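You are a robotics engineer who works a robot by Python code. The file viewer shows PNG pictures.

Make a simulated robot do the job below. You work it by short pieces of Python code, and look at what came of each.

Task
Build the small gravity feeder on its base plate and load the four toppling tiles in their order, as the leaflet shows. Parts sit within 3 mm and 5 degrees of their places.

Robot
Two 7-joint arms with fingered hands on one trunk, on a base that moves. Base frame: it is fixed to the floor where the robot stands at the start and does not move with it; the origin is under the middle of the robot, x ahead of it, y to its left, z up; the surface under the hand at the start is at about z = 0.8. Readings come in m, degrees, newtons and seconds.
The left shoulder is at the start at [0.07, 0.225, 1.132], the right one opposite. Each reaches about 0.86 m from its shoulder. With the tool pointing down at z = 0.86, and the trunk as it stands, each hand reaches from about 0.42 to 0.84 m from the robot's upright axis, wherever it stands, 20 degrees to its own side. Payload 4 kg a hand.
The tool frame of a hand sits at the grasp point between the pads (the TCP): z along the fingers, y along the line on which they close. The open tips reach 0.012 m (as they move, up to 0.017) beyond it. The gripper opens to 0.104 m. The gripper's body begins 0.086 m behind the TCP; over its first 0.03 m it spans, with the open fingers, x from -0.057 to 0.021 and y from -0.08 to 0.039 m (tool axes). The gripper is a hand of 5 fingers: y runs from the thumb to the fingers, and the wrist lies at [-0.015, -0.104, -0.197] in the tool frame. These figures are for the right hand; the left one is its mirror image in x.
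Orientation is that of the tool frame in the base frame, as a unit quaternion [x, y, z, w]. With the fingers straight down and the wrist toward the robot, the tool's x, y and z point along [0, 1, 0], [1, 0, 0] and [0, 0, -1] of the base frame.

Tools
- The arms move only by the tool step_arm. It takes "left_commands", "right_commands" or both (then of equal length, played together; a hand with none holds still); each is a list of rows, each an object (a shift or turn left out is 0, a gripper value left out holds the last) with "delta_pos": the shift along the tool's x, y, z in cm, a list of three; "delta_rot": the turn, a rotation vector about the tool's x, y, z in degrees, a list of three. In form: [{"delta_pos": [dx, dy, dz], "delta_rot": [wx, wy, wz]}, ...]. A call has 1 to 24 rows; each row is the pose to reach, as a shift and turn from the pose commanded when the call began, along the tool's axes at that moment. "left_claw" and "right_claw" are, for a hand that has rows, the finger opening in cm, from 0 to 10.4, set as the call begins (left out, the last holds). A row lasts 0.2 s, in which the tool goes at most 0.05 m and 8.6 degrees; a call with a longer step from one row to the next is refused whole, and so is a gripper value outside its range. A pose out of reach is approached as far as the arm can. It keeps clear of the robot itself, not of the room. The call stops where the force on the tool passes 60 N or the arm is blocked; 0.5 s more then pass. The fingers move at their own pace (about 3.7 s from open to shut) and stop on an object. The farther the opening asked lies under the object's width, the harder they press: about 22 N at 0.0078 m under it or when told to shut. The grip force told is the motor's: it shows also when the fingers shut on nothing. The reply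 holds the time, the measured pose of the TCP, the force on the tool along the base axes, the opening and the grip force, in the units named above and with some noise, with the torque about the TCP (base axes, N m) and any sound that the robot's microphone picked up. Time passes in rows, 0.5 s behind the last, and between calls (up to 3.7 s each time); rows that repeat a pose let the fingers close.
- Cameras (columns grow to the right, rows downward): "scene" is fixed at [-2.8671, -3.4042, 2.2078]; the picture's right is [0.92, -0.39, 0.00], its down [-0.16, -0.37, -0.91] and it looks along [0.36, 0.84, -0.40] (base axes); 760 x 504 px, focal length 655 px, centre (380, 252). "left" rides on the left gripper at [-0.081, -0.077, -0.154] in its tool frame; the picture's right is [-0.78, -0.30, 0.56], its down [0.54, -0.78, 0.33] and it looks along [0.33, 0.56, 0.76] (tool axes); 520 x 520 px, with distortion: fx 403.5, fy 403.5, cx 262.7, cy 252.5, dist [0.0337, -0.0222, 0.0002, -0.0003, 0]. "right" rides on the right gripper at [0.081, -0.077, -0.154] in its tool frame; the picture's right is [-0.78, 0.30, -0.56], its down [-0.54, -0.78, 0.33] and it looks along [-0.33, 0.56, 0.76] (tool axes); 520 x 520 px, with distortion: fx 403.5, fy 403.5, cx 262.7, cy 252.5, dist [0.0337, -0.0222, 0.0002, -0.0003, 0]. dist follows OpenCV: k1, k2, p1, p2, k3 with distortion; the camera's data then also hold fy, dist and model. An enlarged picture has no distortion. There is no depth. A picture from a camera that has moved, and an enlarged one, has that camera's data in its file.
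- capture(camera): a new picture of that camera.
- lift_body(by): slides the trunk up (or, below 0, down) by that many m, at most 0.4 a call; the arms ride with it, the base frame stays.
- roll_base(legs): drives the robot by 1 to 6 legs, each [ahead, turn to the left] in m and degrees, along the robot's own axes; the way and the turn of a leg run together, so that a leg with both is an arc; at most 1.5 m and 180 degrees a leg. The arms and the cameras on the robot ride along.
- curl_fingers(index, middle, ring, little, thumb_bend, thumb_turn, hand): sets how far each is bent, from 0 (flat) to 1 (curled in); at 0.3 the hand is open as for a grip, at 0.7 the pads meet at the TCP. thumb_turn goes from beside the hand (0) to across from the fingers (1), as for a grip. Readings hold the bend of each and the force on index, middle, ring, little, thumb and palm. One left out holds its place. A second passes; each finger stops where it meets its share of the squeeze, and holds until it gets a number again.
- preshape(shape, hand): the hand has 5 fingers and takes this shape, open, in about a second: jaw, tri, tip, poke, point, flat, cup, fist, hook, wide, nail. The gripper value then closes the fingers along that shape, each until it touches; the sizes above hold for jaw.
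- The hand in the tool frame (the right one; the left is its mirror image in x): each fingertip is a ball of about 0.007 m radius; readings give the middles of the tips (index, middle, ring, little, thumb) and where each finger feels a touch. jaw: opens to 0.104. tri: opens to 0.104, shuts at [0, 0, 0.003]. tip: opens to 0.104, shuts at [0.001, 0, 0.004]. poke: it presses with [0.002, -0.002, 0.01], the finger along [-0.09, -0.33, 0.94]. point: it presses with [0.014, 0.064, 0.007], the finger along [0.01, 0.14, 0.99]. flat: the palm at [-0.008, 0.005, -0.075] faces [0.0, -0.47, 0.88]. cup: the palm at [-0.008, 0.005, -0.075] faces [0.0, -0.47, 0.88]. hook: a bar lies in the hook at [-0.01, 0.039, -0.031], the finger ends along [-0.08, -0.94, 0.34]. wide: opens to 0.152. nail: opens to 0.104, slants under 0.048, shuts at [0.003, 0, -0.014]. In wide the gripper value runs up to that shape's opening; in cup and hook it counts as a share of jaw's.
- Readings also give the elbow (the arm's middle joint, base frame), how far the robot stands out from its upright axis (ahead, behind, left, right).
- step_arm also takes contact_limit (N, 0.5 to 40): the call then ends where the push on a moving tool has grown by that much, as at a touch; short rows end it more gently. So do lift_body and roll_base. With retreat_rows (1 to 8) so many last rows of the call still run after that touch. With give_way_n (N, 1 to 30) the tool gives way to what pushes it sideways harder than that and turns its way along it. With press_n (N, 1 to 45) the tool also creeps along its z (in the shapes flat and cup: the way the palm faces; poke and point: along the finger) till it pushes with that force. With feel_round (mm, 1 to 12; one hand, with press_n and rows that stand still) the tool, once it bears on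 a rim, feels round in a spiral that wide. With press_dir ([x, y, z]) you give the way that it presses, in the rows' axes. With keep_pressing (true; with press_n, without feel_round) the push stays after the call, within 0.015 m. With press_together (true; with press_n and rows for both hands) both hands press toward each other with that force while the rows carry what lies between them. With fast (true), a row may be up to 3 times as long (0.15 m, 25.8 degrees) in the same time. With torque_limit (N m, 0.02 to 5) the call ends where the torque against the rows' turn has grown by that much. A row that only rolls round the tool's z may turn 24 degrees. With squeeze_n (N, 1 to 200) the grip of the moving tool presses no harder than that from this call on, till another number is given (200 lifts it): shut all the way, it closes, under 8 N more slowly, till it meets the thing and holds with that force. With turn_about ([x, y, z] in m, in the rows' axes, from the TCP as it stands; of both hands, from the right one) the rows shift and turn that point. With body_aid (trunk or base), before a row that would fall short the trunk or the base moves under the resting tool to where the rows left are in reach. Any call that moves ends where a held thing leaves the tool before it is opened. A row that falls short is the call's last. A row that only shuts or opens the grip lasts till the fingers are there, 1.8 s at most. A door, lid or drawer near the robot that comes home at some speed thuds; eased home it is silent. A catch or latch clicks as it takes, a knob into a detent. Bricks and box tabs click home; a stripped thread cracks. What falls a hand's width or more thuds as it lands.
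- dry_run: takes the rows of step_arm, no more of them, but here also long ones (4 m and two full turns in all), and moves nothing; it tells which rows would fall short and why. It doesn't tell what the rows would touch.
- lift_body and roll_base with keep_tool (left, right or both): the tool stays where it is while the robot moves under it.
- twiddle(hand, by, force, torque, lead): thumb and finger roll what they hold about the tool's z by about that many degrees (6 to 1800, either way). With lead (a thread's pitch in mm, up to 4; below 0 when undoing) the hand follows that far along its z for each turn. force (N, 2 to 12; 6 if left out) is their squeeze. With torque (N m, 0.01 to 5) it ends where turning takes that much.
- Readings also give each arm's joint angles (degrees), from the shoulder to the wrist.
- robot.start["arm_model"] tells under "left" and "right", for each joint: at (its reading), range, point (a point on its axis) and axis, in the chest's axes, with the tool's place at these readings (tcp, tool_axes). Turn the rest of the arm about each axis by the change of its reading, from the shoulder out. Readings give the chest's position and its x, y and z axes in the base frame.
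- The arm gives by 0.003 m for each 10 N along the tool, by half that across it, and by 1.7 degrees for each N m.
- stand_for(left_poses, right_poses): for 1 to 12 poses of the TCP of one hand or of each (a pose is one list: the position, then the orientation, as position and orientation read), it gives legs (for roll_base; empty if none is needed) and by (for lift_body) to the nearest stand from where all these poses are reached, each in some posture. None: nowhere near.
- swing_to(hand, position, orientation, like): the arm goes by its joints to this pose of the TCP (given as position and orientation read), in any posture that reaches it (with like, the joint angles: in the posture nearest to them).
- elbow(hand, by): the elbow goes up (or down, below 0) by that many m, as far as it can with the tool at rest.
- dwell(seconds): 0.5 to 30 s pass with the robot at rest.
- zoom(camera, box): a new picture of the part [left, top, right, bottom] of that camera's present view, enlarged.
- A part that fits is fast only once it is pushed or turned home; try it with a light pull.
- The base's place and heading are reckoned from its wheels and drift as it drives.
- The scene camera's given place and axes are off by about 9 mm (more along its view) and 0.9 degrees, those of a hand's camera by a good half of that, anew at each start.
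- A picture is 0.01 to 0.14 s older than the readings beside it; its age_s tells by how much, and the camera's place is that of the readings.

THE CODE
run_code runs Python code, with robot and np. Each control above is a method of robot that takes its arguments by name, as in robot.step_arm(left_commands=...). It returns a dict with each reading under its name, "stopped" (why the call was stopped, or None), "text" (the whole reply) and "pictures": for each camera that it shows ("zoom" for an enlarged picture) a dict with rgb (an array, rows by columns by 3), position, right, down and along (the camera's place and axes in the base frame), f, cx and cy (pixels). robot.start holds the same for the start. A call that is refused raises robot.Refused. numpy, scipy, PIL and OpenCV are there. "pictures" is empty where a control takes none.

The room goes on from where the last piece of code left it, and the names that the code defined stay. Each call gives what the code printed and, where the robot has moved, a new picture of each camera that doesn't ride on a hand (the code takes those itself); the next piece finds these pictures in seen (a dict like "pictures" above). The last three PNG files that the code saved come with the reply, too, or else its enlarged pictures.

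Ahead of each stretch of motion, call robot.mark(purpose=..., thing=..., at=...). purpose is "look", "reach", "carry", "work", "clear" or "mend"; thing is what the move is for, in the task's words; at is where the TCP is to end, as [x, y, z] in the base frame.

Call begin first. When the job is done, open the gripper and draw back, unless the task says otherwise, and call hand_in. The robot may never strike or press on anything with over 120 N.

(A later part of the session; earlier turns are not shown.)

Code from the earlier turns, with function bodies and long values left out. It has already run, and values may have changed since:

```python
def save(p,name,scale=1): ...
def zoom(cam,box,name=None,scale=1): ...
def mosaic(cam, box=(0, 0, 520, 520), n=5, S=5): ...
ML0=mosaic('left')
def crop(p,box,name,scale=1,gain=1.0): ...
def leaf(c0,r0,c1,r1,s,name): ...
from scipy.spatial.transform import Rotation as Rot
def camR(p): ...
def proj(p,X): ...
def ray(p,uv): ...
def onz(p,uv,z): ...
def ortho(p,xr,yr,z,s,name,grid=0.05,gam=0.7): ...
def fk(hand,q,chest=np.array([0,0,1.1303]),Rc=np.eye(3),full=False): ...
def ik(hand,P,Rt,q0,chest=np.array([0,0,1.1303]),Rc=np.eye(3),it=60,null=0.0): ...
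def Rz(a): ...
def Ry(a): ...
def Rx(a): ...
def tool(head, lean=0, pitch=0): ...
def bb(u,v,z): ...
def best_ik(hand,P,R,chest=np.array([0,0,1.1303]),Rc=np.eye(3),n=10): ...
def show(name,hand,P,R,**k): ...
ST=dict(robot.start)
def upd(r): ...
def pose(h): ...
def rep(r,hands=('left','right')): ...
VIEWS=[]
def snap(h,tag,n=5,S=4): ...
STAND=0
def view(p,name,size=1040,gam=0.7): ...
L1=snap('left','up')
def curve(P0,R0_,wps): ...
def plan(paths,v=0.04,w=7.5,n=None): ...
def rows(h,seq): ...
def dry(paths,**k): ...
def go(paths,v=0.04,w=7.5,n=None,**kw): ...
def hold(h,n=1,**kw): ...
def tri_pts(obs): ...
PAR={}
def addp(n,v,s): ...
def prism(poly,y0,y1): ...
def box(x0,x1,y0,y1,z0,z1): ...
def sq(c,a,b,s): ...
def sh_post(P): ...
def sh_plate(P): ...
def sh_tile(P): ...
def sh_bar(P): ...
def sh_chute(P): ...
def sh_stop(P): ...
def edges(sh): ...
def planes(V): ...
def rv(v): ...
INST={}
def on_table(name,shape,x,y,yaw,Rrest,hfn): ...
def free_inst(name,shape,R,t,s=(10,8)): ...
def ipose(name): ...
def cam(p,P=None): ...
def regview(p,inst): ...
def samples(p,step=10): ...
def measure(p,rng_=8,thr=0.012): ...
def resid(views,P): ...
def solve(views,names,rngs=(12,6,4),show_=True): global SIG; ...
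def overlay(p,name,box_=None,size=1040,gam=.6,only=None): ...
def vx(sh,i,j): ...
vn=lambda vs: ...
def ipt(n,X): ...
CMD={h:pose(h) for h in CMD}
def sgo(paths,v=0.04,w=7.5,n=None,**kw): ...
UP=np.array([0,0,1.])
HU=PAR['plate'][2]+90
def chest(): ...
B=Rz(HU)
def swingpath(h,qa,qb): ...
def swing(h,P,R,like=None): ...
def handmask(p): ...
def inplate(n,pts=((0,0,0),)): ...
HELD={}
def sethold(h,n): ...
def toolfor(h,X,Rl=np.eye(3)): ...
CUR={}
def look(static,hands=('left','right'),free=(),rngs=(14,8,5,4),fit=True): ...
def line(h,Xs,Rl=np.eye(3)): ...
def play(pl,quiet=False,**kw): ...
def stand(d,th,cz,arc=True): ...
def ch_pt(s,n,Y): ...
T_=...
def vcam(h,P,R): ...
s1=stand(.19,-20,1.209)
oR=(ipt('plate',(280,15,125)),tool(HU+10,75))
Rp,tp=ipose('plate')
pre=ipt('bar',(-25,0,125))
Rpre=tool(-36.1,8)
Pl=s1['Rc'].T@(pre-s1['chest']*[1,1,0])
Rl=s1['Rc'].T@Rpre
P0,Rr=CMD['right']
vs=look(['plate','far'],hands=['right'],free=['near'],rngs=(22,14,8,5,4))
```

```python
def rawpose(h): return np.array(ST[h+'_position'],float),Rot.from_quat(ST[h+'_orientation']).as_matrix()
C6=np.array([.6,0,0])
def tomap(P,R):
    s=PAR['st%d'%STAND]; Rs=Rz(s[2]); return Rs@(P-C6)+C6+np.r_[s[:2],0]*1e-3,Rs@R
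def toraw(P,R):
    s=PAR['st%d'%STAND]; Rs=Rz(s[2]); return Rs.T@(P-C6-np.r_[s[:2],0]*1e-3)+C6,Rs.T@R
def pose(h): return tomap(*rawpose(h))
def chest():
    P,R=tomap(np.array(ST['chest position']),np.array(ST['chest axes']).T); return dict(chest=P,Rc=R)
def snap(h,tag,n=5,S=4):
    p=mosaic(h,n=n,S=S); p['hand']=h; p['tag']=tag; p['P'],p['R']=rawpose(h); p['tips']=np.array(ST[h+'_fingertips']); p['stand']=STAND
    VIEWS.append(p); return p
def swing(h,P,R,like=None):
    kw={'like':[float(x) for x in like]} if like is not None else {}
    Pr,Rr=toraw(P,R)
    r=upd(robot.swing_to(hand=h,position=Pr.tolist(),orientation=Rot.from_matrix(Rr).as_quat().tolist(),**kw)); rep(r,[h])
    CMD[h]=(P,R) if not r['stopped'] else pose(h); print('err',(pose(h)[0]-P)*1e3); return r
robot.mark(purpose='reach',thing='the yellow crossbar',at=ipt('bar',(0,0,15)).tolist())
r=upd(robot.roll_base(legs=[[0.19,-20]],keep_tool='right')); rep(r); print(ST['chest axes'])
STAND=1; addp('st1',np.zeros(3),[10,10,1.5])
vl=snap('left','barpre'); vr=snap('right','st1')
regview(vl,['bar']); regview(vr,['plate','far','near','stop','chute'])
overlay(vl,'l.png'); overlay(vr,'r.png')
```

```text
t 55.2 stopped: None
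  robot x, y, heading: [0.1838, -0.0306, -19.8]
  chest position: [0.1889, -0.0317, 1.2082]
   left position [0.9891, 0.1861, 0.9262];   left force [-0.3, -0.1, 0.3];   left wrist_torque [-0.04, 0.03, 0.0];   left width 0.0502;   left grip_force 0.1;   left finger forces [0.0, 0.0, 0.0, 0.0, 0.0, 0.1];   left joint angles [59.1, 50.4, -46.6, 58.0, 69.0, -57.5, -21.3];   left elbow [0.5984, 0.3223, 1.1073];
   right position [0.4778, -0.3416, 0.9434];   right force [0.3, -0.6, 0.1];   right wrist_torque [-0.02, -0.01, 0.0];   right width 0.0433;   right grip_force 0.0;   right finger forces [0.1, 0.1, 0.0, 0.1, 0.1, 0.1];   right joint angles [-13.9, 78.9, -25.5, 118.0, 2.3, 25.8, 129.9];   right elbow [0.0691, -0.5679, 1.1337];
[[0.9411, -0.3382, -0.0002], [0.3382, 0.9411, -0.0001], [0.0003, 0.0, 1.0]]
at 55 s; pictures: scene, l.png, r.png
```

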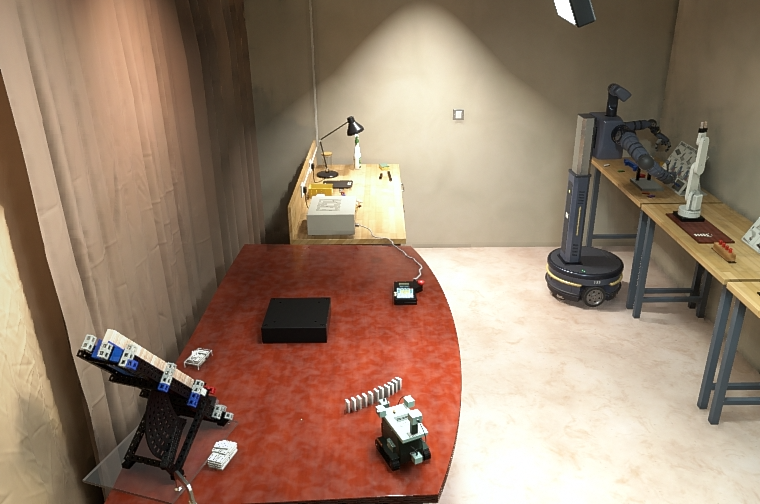

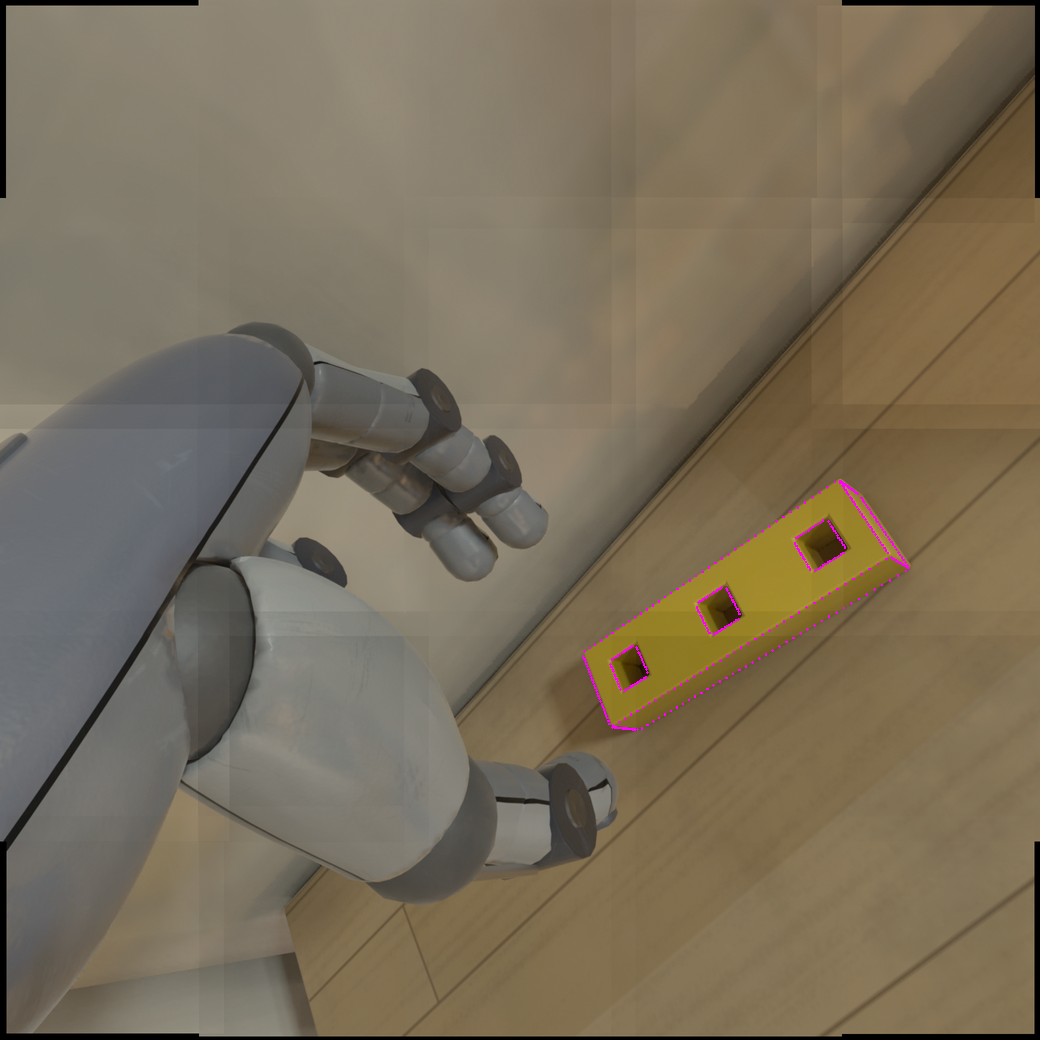

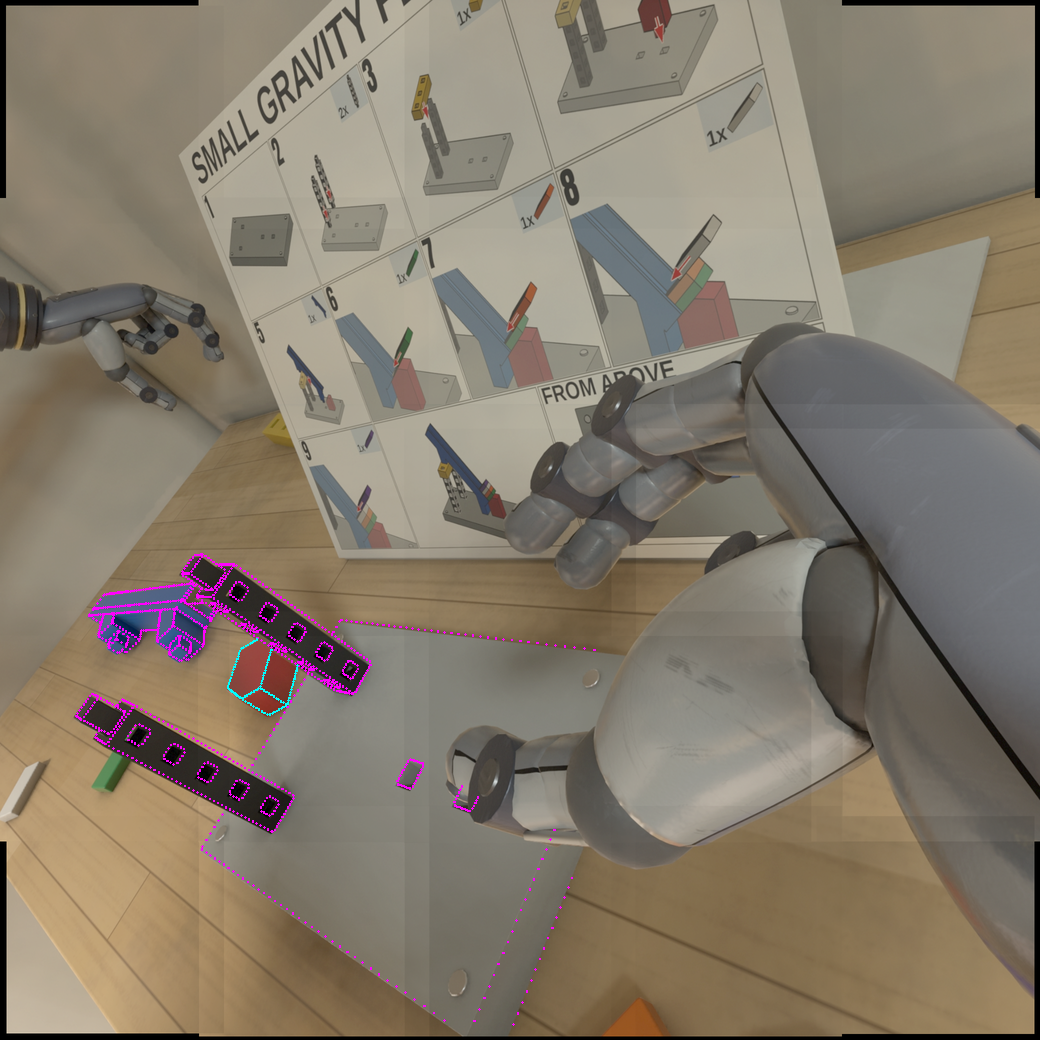

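```python
addp('s_bar',[30,112,19.6],[.3,.3,.3])
solve([vl,vr,ML0,L1],['st1','bar','s_bar']+vn([vl,vr]),rngs=(12,8,5,4))
CMD={h:pose(h) for h in CMD}
gY=ipt('bar',(0,-0.5,15.3)); RY=tool(PAR['bar'][2],8)
r=sgo({'left':[(gY+UP*.035,RY),(gY,RY)]},v=0.025,left_claw=5.6)
vs=look([],hands=['left'],free=['bar']); overlay(vs[0],'l.png',size=800); print(PAR['bar'])
```

```text
st1 [ 0.15 -0.37  0.05] +- [0.38 0.36 0.04]
bar [1005.35  165.59  -36.  ] +- [0.18 0.13 0.09]
s_bar [ 29.74 111.83  18.94] +- [0.1  0.17 0.17]
v24 [-0.02  0.29  0.01  0.08  0.   -0.  ] +- [0.36 0.36 0.32 0.07 0.07 0.07]
v25 [ 0.02 -0.29 -0.19  0.    0.03 -0.11] +- [0.36 0.36 0.22 0.03 0.03 0.04]
left err mm [-1.7 -2.3 -0.9] deg [ 0.08  0.19 -0.03] mean F None 
t 57.2 stopped: None
  left joints allow a turn about the tool's z of: [10.0, -90.0]
  robot x, y, heading: [0.1837, -0.0306, -19.7]
  chest position: [0.1887, -0.0319, 1.2082]
   left position [1.0033, 0.1629, 0.8145];   left force [0.1, 0.3, 0.5];   left wrist_torque [0.01, -0.02, 0.0];   left width 0.0545;   left grip_force 0.0;   left finger forces [0.0, 0.0, 0.0, 0.0, 0.0, 0.1];   left joint angles [55.5, 38.3, -45.6, 38.3, 69.6, -45.5, -32.7];   left elbow [0.6096, 0.2624, 1.072];
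view corr [array([ 0.  , -0.  , -0.56, -0.01,  0.04, -0.  ])]
[1005.6967  164.7901  -36.0876]
at 57 s; pictures: scene, l.png
```

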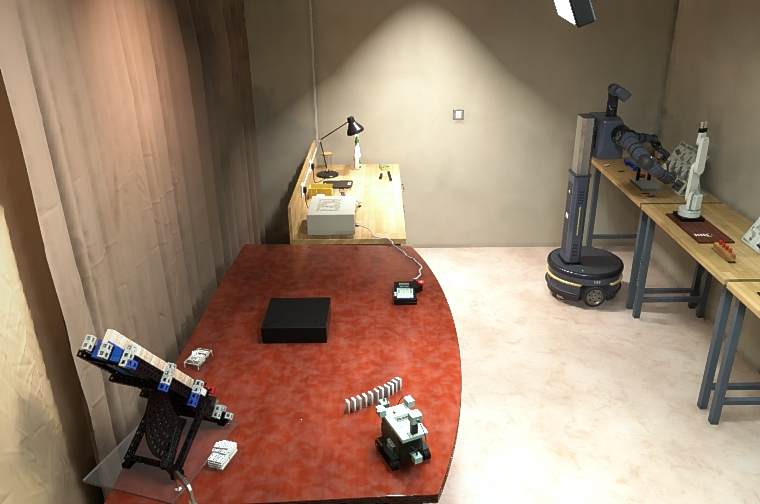

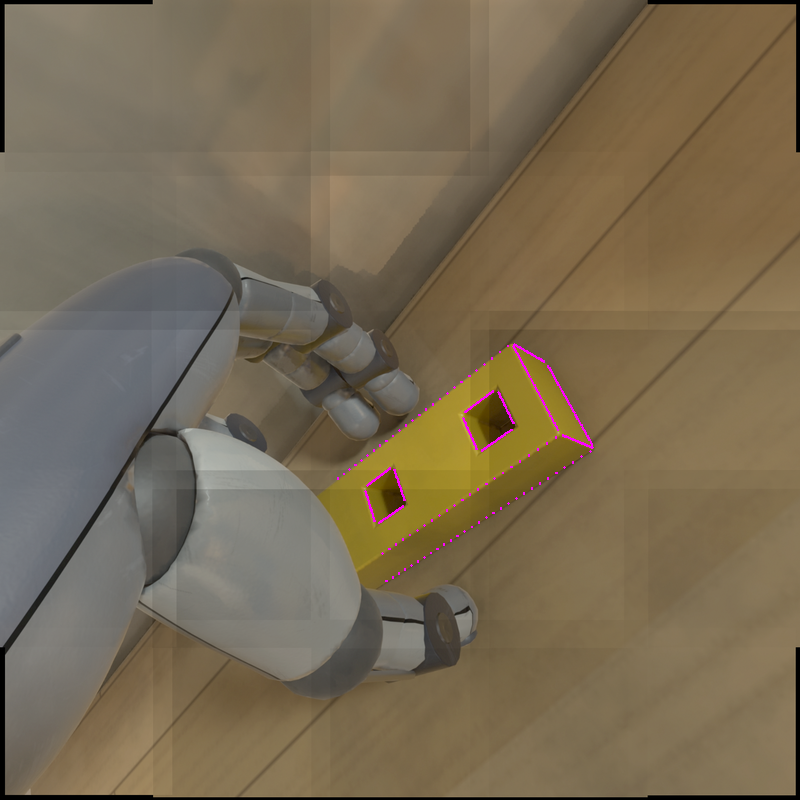

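```python
def spheres(h,P,R,w=0.03):
    t=w/2+.007
    S=[(.009,t,.0035,.0087),(-.009,t,.0035,.0087),(0,-t-.001,.003,.009),(.01,t+.008,-.013,.0105),(-.009,t+.009,-.013,.0105),(.012,.016+t*.75,-.036,.012),(-.008,.019+t*.75,-.036,.012),(.012,.022,-.075,.013),(-.008,.024,-.075,.013),
       (-.028,.02,-.075,.013),(-.046,.014,-.08,.012),(-.028,.018,-.036,.011),(-.026,-.003,-.04,.010),(-.043,.016,-.048,.010),(-.039,-.003,-.05,.009),
       (0,-t-.008,-.018,.012),(0,-.027-t*.5,-.053,.014),(.003,-.036-t*.2,-.08,.018),(0,0,-.095,.024),(-.035,0,-.095,.024),(-.015,-.045,-.125,.04),(-.015,-.07,-.153,.048),(-.015,-.104,-.197,.046),(.085,-.084,-.164,.025),(.05,-.078,-.16,.012)]
    S=np.array(S); 
    if h=='left': S[:,0]*=-1
    return P+S[:,:3]@R.T,S[:,3]
def sd_inst(shape,R,t,X):
    d=np.full(len(X),9.)
    for V in shape(PAR)[0]:
        N,D=planes(V*1e-3@R.T+t); e=X@N.T-D
        d=np.minimum(d,np.where(e.max(1)>0,np.linalg.norm(np.clip(e,0,None),axis=1),e.max(1)))
    return d
def sd_leaf(X):
    Y=X@B; n=np.array([-.859,0,.512]); a=np.array([.512,0,.859]); Z=Y-[.696,0,.802]
    e=np.c_[Z@n,np.maximum(Y[:,1]-.29,-.135-Y[:,1]),Z@a-.312]
    return np.where(e.max(1)>0,np.linalg.norm(np.clip(e,0,None),axis=1),e.max(1))
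def clear(paths,obst,w=0.03,**k):
    pl=plan(paths,**k); arms={}
    for h,seq in pl.items():
        q=ST[h+'_joint angles']; best={}; arms[h]=[]
        for i,(P,R) in enumerate(seq):
            X,r_=spheres(h,P,R,w); q,e=ik(h,P,R,q,it=20,**chest()); pts=fk(h,q,full=True,**chest())[2]
            X=np.r_[X,[pts[3]+(pts[5]-pts[3])*s for s in (0,.25,.5,.75)]]; r_=np.r_[r_,.06,.055,.05,.048]; arms[h].append((X,r_))
            if h in HELD:
                sh,Rr,tr=HELD[h]; V=np.concatenate(sh(PAR)[0])*1e-3@(R@Rr).T+P+R@tr; X=np.r_[X,V]; r_=np.r_[r_,np.zeros(len(V))]
            ds={'leaf':sd_leaf(X)-r_,'table':np.hypot(np.clip(X[:,2]-.8,0,None),np.clip(.39-(X@B)[:,0],0,None))-r_}
            for n in obst: ds[n]=sd_inst(INST[n][0],*ipose(n),X)-r_
            o='left' if h=='right' else 'right'; Xo,ro=spheres(o,*(pl[o][i] if o in pl else CMD[o]),ST[o+'_width'])
            ds['other']=(np.linalg.norm(X[:29,None]-Xo[None],axis=2)-ro).min(1)-r_[:29]
            for n,d in ds.items():
                if n not in best or d.min()*1e3<best[n][0]: best[n]=(round(d.min()*1e3,1),i,int(d.argmin()))
        print(h,len(seq),'rows',{k_:(float(v[0]),v[1],v[2]) for k_,v in best.items() if v[0]<60},'q',q.round())
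r=hold('left',left_claw=0); print(ST['left_fingertips'])
if ST['left_width']>.018:
    sethold('left','bar')
    robot.mark(purpose='carry',thing='the yellow crossbar',at=toolfor('left',(0,0,100))[0].tolist())
    paths={'left':[(gY+UP*.05-B[:,0]*.01,RY),(bb(.64,.40,.985),tool(-80,8)),toolfor('left',(-10,0,150)),toolfor('left',(0,0,126))]}
    clear(paths,['far','near','chute']); dry(paths)
```

```text
left err mm [-1.8 -2.1 -0.7] deg [ 0.08  0.19 -0.03] mean F [0.06, 0.13, 0.06] 
t 59.9 stopped: None
  left joints allow a turn about the tool's z of: [10.0, -90.0]
  robot x, y, heading: [0.1837, -0.0306, -19.7]
  chest position: [0.1887, -0.0318, 1.2082]
   left position [1.0032, 0.1631, 0.8147];   left force [0.0, -0.2, -0.4];   left wrist_torque [0.0, 0.0, -0.01];   left width 0.0227;   left grip_force 22.1;   left finger forces [9.3, 11.0, 0.0, 0.1, 20.4, 0.0];   left joint angles [55.5, 38.4, -45.7, 38.4, 69.5, -45.5, -32.7];   left elbow [0.6096, 0.2624, 1.072];
[[-0.0083, 0.019, 0.0041], [0.0083, 0.0183, 0.0034], [0.0254, -0.0061, -0.0637], [0.0373, -0.0075, -0.0692], [0.0003, -0.0209, 0.0028]]
left 18 rows {'table': (12.9, 0, 29), 'far': (17.2, 17, 34), 'near': (17.6, 17, 29)} q [ 48.  48. -52. 130.  80. -73. -27.]
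18 rows: every row is in reach
left fingertips at the last pose, as now bent (base frame): [[0.555, -0.094, 0.955], [0.571, -0.1, 0.957], [0.588, -0.08, 1.027], [0.598, -0.084, 1.033], [0.579, -0.061, 0.957]]
at 60 s; pictures: scene
```

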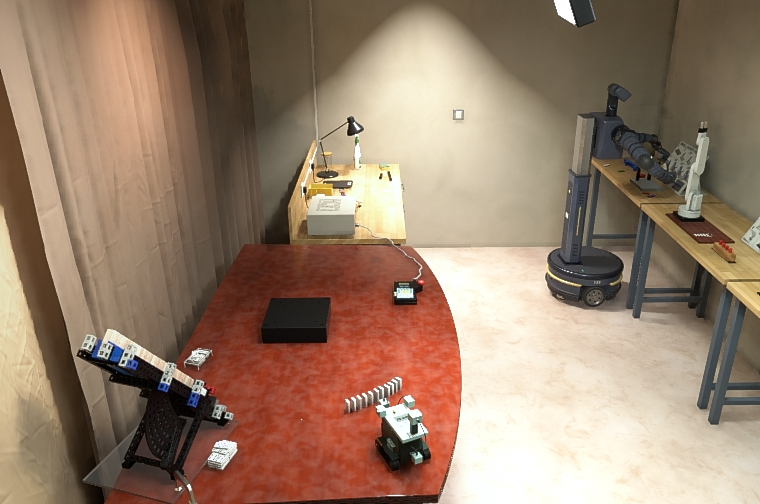

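```python
r=sgo(paths)
vs=look(['plate'],free=['far','near'],rngs=(22,14,8,5,4))
inplate(CUR['left'],[(0,-40,0),(0,40,0)]); inplate('near',[(0,0,115)]); inplate('far',[(0,0,115)])
overlay(vs[0],'l.png'); overlay(vs[1],'r.png',(0,400,500,900))
```

```text
left err mm [-0.2  0.2 -1.3] deg [-0.13 -0.05  0.25] mean F None 
t 63.9 stopped: None
  left joints allow a turn about the tool's z of: [190.0, -40.0]
  robot x, y, heading: [0.1837, -0.0306, -19.7]
  chest position: [0.1887, -0.0315, 1.2084]
   left position [0.5718, -0.0791, 0.9595];   left force [0.4, 0.5, -1.0];   left wrist_torque [-0.02, 0.03, 0.01];   left width 0.0227;   left grip_force 21.8;   left finger forces [9.3, 10.7, 0.0, 0.0, 20.2, 0.0];   left joint angles [48.4, 48.5, -53.2, 130.2, 79.6, -71.9, -26.1];   left elbow [0.5765, 0.3168, 1.065];
view corr [array([-0.24,  0.12,  0.48, -0.07,  0.13, -0.04]), array([-0.21, -0.02, -0.14, -0.07, -0.02, -0.07])]
l_8 rot [-1.19  1.3   1.12] [array([ -1.76, -40.31, 128.25]), array([ -3.35,  39.66, 126.61])]
near rot [-0.16 -0.01 -0.55] [array([ -0.42, -39.73, 115.22])]
far rot [-0.09  0.02 -0.25] [array([ -0.13,  40.21, 115.16])]
at 64 s; pictures: scene, l.png, r.png
```

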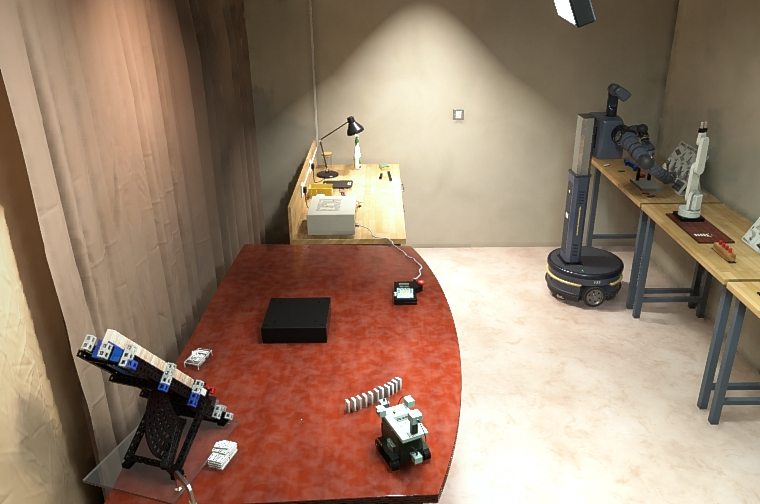

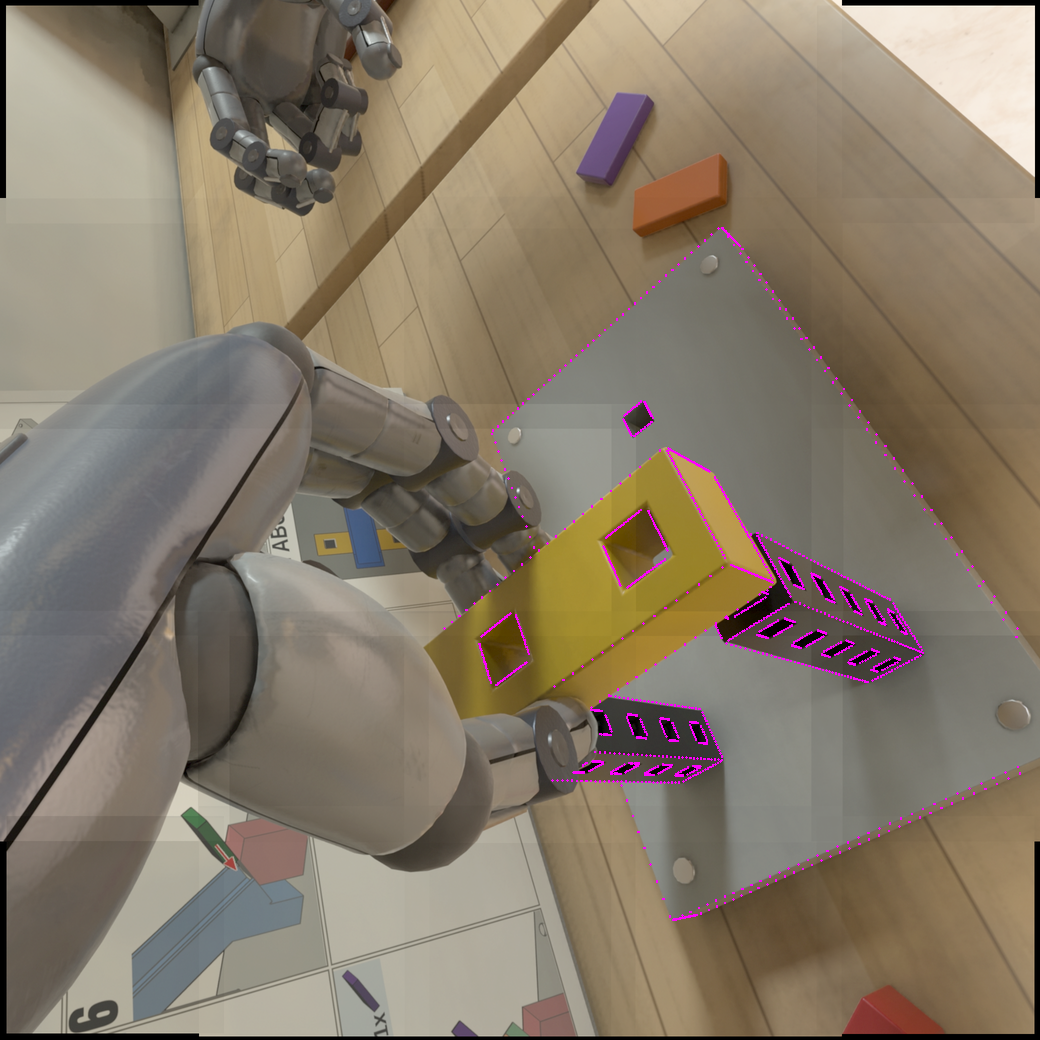

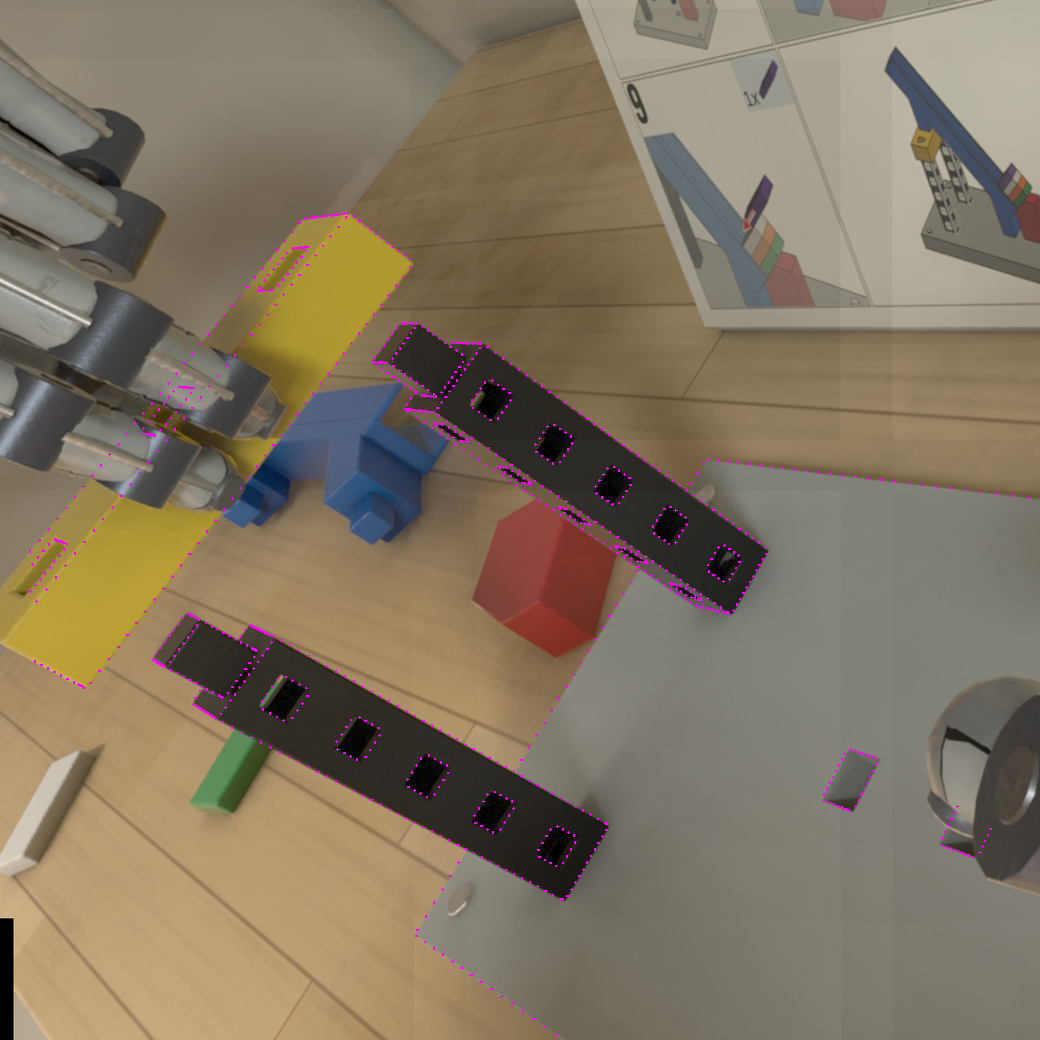

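```python
r=sgo({'left':[toolfor('left',(-.25,.2,117.5))]},v=0.008,quiet=True)
vs=look(['plate'],free=['far','near'])
inplate(CUR['left'],[(0,-40,0),(0,40,0)]); inplate('near',[(0,0,115)]); inplate('far',[(0,0,115)])
def inpl(n,X):
    Rp,tp=ipose('plate'); return Rp.T@(ipt(n,X)-tp)*1e3
m=(inpl('near',(0,0,115))+inpl('far',(0,0,115)))/2
e=inpl(CUR['left'],(0,0,0))-m
if np.linalg.norm(e[:2])<1.5:
    z0=pose('left')[0][2]
    r=play(line('left',[(m[0],m[1],z) for z in [116.5,115.4,114.3,112.8,110.5,108,105.5,103,101,99.5,98]]),contact_limit=5)
    print('sunk',(z0-pose('left')[0][2])*1e3)
    vs=look(['plate'],free=['far','near'])
    inplate(CUR['left'],[(0,-40,0),(0,40,0)]); inplate('near',[(0,0,115)]); inplate('far',[(0,0,115)])
overlay(vs[1],'r.png',(0,400,500,900))
```

```text
view corr [array([-0.06,  0.24,  0.71, -0.09,  0.08, -0.09]), array([-0.17,  0.02, -0.17, -0.08, -0.04, -0.07])]
l_9 rot [-0.16 -1.15 -0.18] [array([  1.65, -40.21, 117.25]), array([  1.9 ,  39.79, 117.03])]
near rot [-0.14  0.07 -0.46] [array([ -0.24, -39.77, 115.23])]
far rot [-0.1   0.05 -0.27] [array([ -0.07,  40.2 , 115.15])]
at 65 s; pictures: scene, r.png
```

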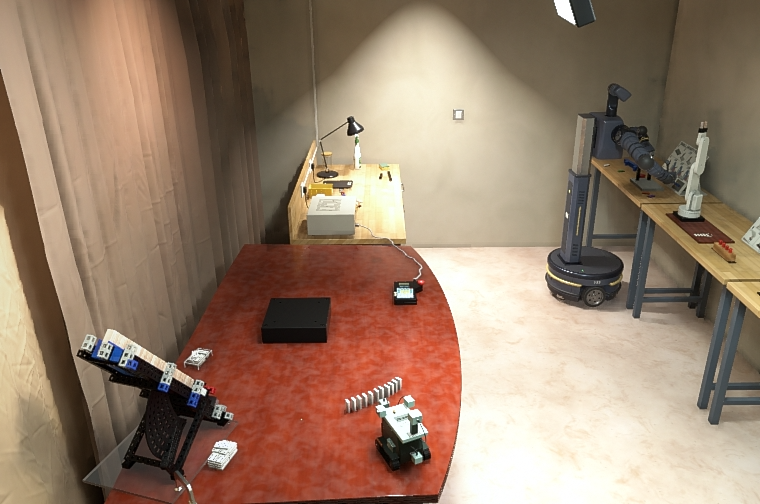

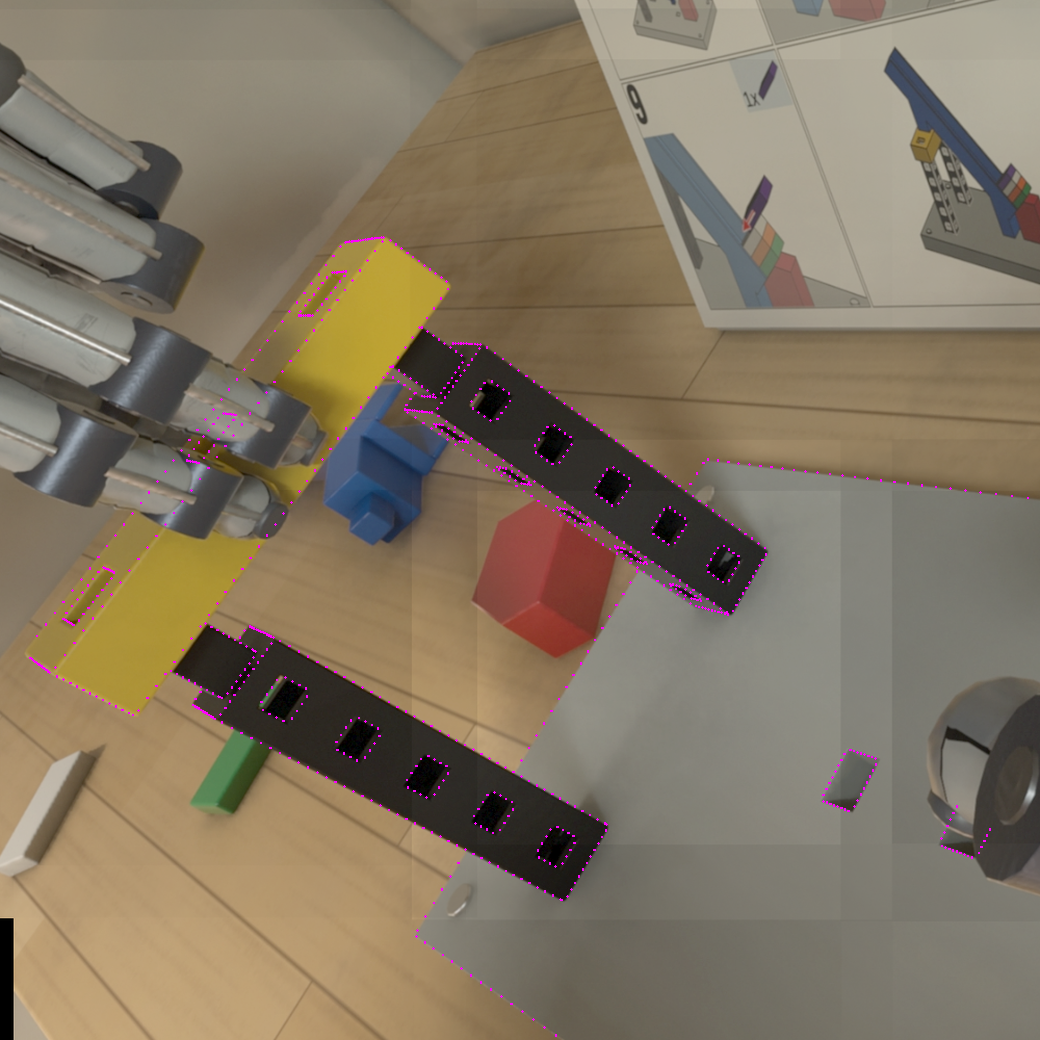

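```python
Rp,tp=ipose('plate')
for p,n in ((VIEWS[-4],'l_8'),(VIEWS[-2],'l_9')):
    c=cam(p); R,t=ipose(n); P,Rt=tomap(p['P'],p['R'])
    print('tcp',Rp.T@(P-tp)*1e3,'cam',Rp.T@(c['position']-tp)*1e3,'obj in cam',camR(c).T@(t-c['position'])*1e3,Rot.from_matrix(R.T@camR(c)).as_rotvec(degrees=True),p['tips'][[0,1,4],1])
print(Rp.T@(CMD['left'][0]-tp)*1e3,Rp.T@(paths['left'][-1][0]-tp)*1e3)
overlay(VIEWS[-2],'l.png',(400,400,950,950)); overlay(VIEWS[-4],'a.png',(400,400,950,950))
```

```text
tcp [ -0.8597  -0.3082 140.0436] cam [ -77.9968 -101.1479  280.4798] obj in cam [  7.9002  37.329  194.4755] [-65.4886 116.7314   8.2056] [ 0.019   0.0183 -0.0209]
tcp [  3.542   -0.9041 130.7436] cam [ -79.3545 -102.3344  266.38  ] obj in cam [  7.8798  37.1671 194.5257] [-65.6092 117.7302   9.0994] [ 0.019   0.0183 -0.0209]
[  1.2377   0.1478 131.4087] [ -0.7539  -0.0586 141.3   ]
at 65 s; pictures: l.png, a.png
```

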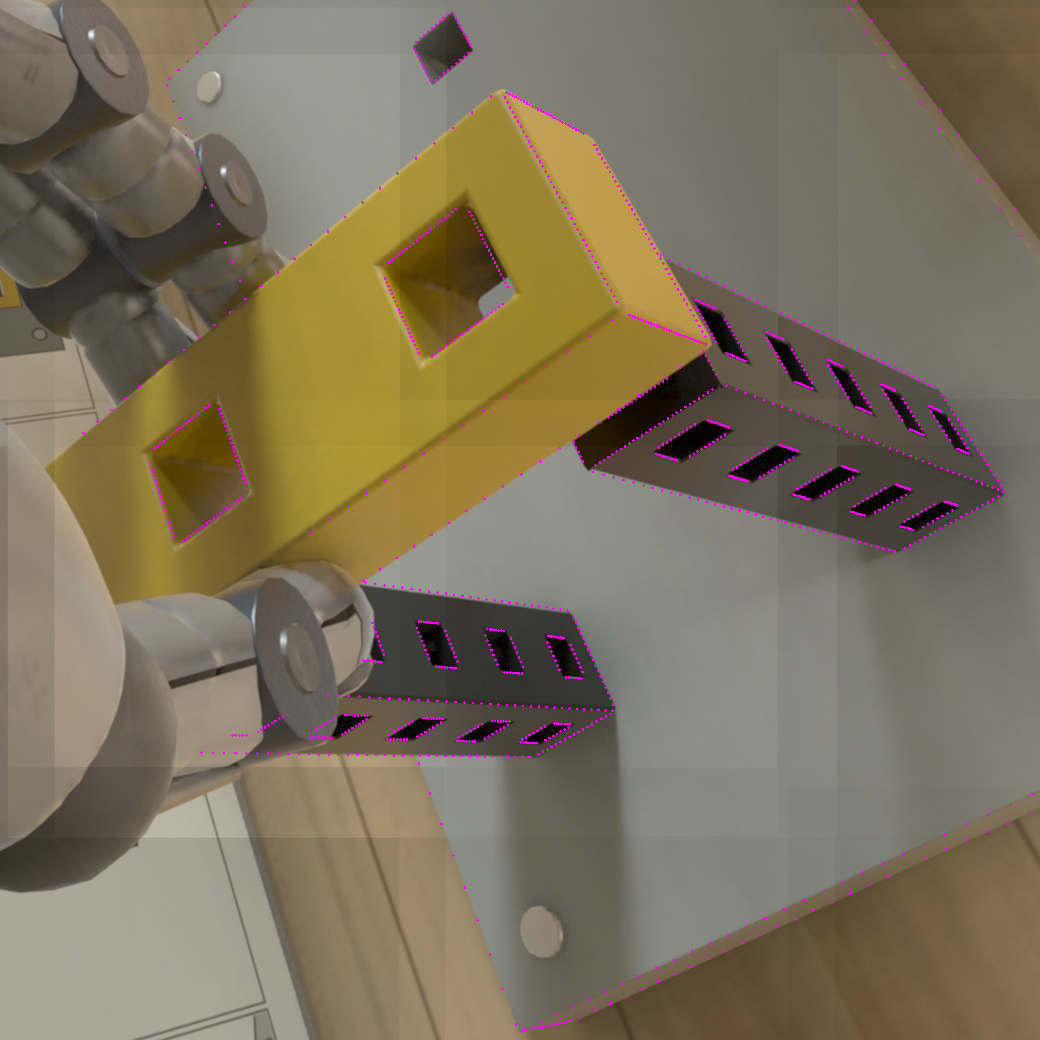

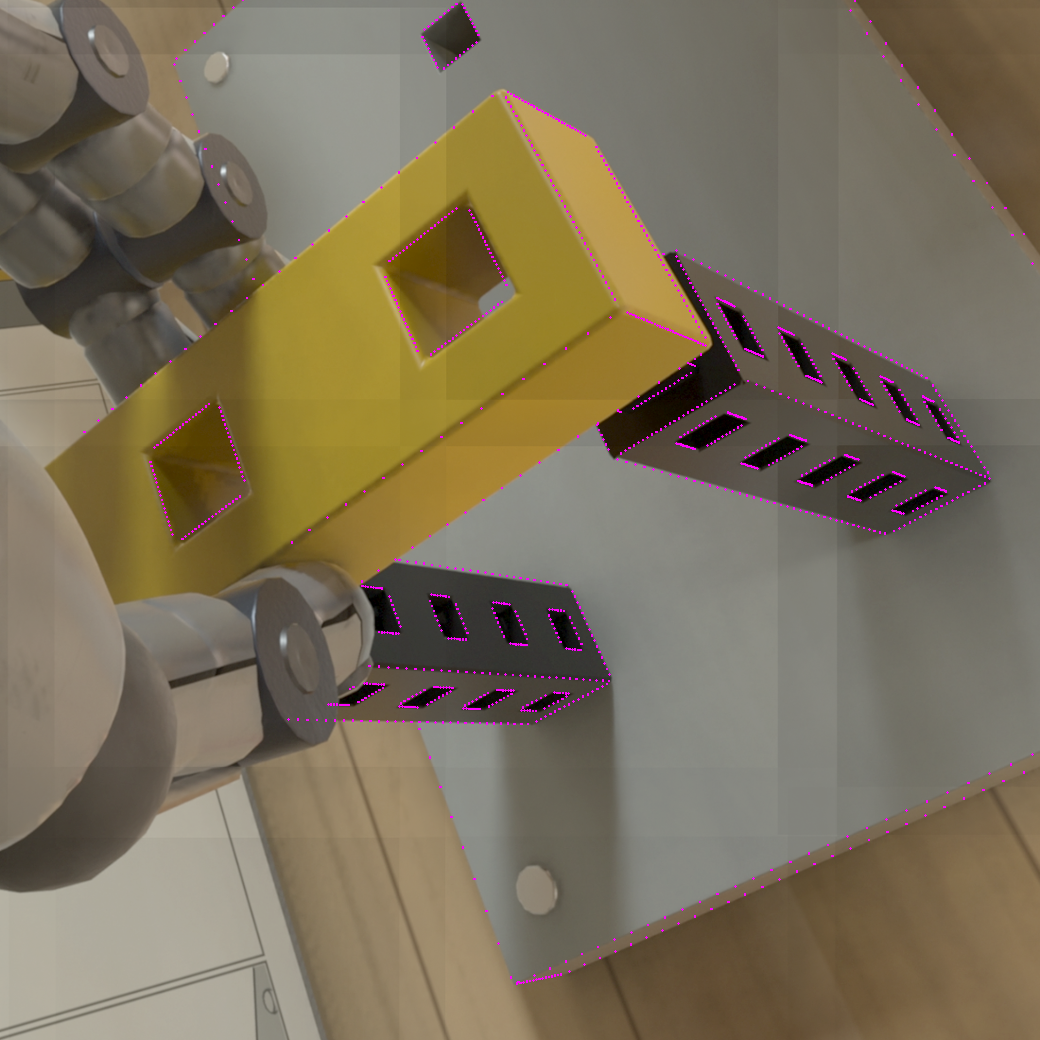

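```python
addp('s_bar',[29.7,111.7,19.6],[.1,.1,.1])
solve(vs,vn(vs)+[CUR['left']],rngs=(8,5,4),show_=False); sethold('left',CUR['left']); inplate(CUR['left'],[(0,-40,0),(0,40,0)])
r=play(line('left',[(m[0]+.8,m[1],117),(m[0]+.2,m[1],116.3)]),quiet=True)
vs=look(['plate'],free=['far','near'])
inplate(CUR['left'],[(0,-40,0),(0,40,0)])
e=inpl(CUR['left'],(0,0,0))-m
if np.linalg.norm(e[:2])<1.3:
    z0=pose('left')[0][2]; m2=m+e*.4
    r=play(line('left',[(m2[0],m2[1],z) for z in [115.6,114.5,113,110.5,108,105.5,103,101,99.5,98]]),contact_limit=5)
    print('sunk',(z0-pose('left')[0][2])*1e3)
    vs=look(['plate'],free=['far','near'])
    inplate(CUR['left'],[(0,-40,0),(0,40,0)]); inplate('near',[(0,0,115)]); inplate('far',[(0,0,115)])
overlay(vs[1],'r.png',(0,400,500,900))
```

```text
l_9 rot [-0.04 -1.6  -0.08] [array([  1.81, -40.26, 116.66]), array([  1.92,  39.74, 116.61])]
view corr [array([ 0.52,  0.66,  0.34,  0.04,  0.01, -0.07]), array([-0.22, -0.03, -0.13, -0.08, -0.05, -0.06])]
l_10 rot [0.05 0.02 0.01] [array([ -0.7 , -38.96, 116.67]), array([ -0.72,  41.04, 116.74])]
left err mm [-2.1 -1.6  3.9] deg [-0.17 -0.01 -0.09] mean F None CMD RESET
t 67.9 stopped: stopped in row 10 (left hand): the force on the tool changed by as much as was asked; the commanded pose now lies on the row's line, as far along as the tool got
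  left joints allow a turn about the tool's z of: [190.0, -50.0]
  robot x, y, heading: [0.1837, -0.0306, -19.7]
  chest position: [0.1885, -0.0318, 1.2083]
  stopped in row 10 (left hand): the force on the tool changed by as much as was asked; the commanded pose now lies on the row's line, as far along as the tool got
   left position [0.5697, -0.0818, 0.9357];   left force [-0.1, 0.3, 0.4];   left wrist_torque [0.01, -0.03, 0.05];   left width 0.0227;   left grip_force 21.8;   left finger forces [9.6, 11.8, 0.0, 0.0, 21.7, 0.1];   left joint angles [45.3, 48.4, -55.3, 129.3, 75.8, -69.2, -29.4];   left elbow [0.5724, 0.3207, 1.053];
sunk 14.600000000000058
view corr [array([ 0.11,  0.68,  0.62, -0.02,  0.06,  0.  ]), array([-0.15, -0.  , -0.24, -0.07, -0.03, -0.08])]
l_11 rot [-0.32  0.26  1.  ] [array([  0.64, -39.18, 100.65]), array([ -0.75,  40.81, 100.2 ])]
near rot [-0.15  0.1   0.27] [array([  0.05, -39.51, 115.21])]
far rot [-0.21  0.13 -0.76] [array([ -0.43,  40.74, 115.22])]
at 68 s; pictures: scene, r.png
```

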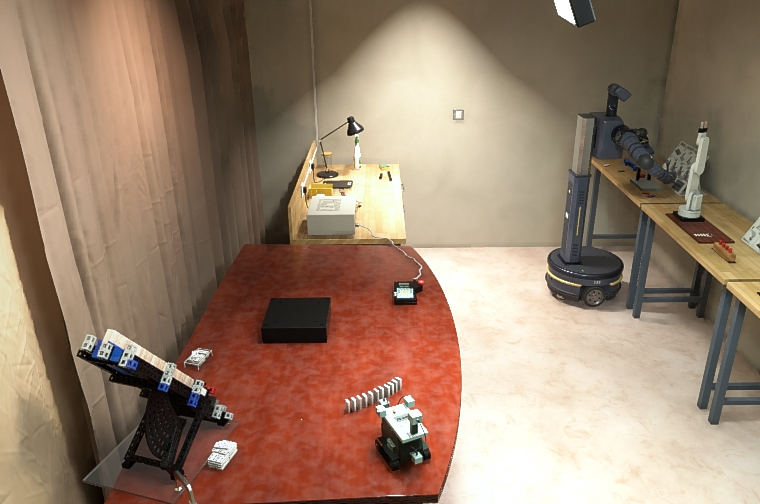

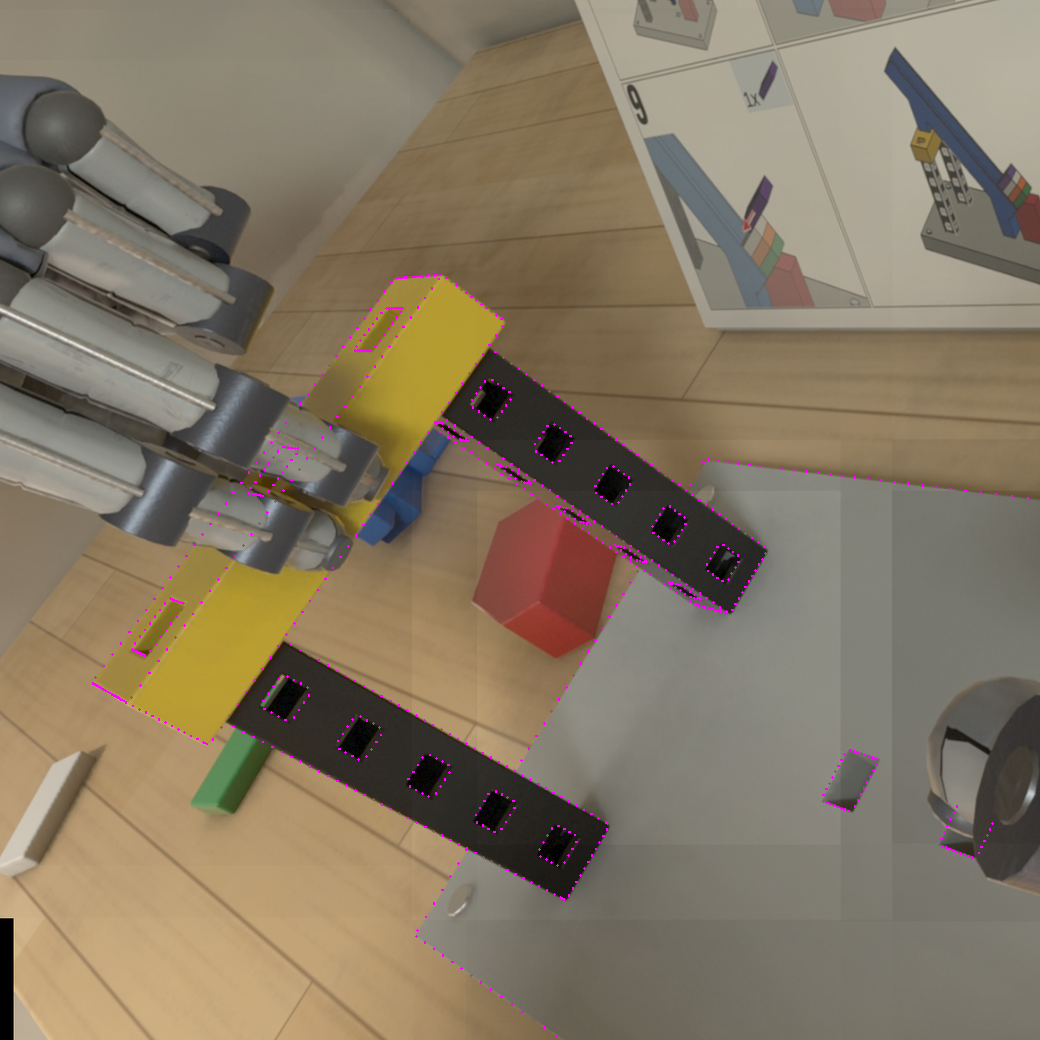

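```python
Rp,tp=ipose('plate'); free_inst('barP',sh_bar,Rp,ipt('plate',(0,0,100)),(0.7,.7))
LAM=43
gS=ipt('stop',(0,6.2,26.5)); RS=tool(PAR['stop'][2],LAM)
P0,R0l=CMD['left']; hb=HELD.pop('left')
pathS={'left':[(P0+UP*.03,R0l),(ipt('plate',(-80,-15,130)),tool(-95,25)),(gS-RS[:,2]*.035+UP*.02,RS)]}
clear({'left':pathS['left']+[(gS,RS)]},['far','near','barP','plate','stop','green','chute'],w=.062,v=.02); dry({'left':pathS['left']+[(gS,RS)]})
# placing, tried ahead
Ro,to=ipose('stop'); HELD['left']=(sh_stop,RS.T@Ro,RS.T@(to-gS)); h4=PAR['s_plate'][5]
carryS=lambda:[(gS+UP*.05,RS),(ipt('plate',(-90,0,180)),tool(-95,25)),(ipt('plate',(40,-10,200)),tool(-110,-10)),toolfor('left',(h4,0,90),Rx(12)),toolfor('left',(h4,0,24))]
c0=CMD['left']; q0=ST['left_joint angles']
CMD['left']=(gS,RS); ST['left_joint angles']=ik('left',gS,RS,q0,**chest())[0]
clear({'left':carryS()+[toolfor('left',(h4,0,0))]},['far','near','barP','plate'],w=.04,v=.02)
CMD['left']=c0; ST['left_joint angles']=q0
dry({'left':pathS['left']+[(gS,RS)]+carryS()+[toolfor('left',(h4,0,0))]})
del HELD['left']
```

```text
left 16 rows {'table': (0.5, 15, 0), 'far': (30.9, 4, 1), 'near': (19.4, 4, 0), 'barP': (3.8, 5, 0), 'plate': (9.8, 15, 5), 'stop': (9.2, 13, 0)} q [ -2.  54. -43. 131.  -7. -48.  -2.]
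11 rows: left hand would fall short: row 5, 6, 7, 8, 9 (row 5: joint 4 at its end (1 is at the shoulder); short by 0.015 m and 6.0 degrees; another posture of the arm reaches the last pose; with body_aid the robot looks for a place from which the rows are in reach)
left fingertips at the last pose, as now bent (base frame): [[0.646, 0.001, 0.808], [0.659, 0.003, 0.819], [0.62, 0.019, 0.881], [0.625, 0.021, 0.893], [0.646, 0.041, 0.814]]
left 30 rows {'leaf': (21.4, 29, 22), 'table': (4.8, 29, 39), 'far': (21.3, 29, 28), 'near': (49.6, 0, 7), 'barP': (10.0, 29, 28), 'plate': (-8.1, 28, 39)} q [ 46.   9. -60.  68. 100. -90. -30.]
24 rows: left hand would fall short: row 4, 5, 6, 7, 8, 11, 12, 13, 14, 15, 16 (row 4: joint 4 at its end (1 is at the shoulder); short by 0.006 m and 2.0 degrees; another posture of the arm reaches the last pose; with body_aid the robot looks for a place from which the rows are in reach)
left fingertips at the last pose, as now bent (base frame): [[0.509, -0.219, 0.848], [0.519, -0.224, 0.835], [0.586, -0.229, 0.87], [0.597, -0.232, 0.865], [0.53, -0.186, 0.841]]
at 68 s; pictures: scene
```

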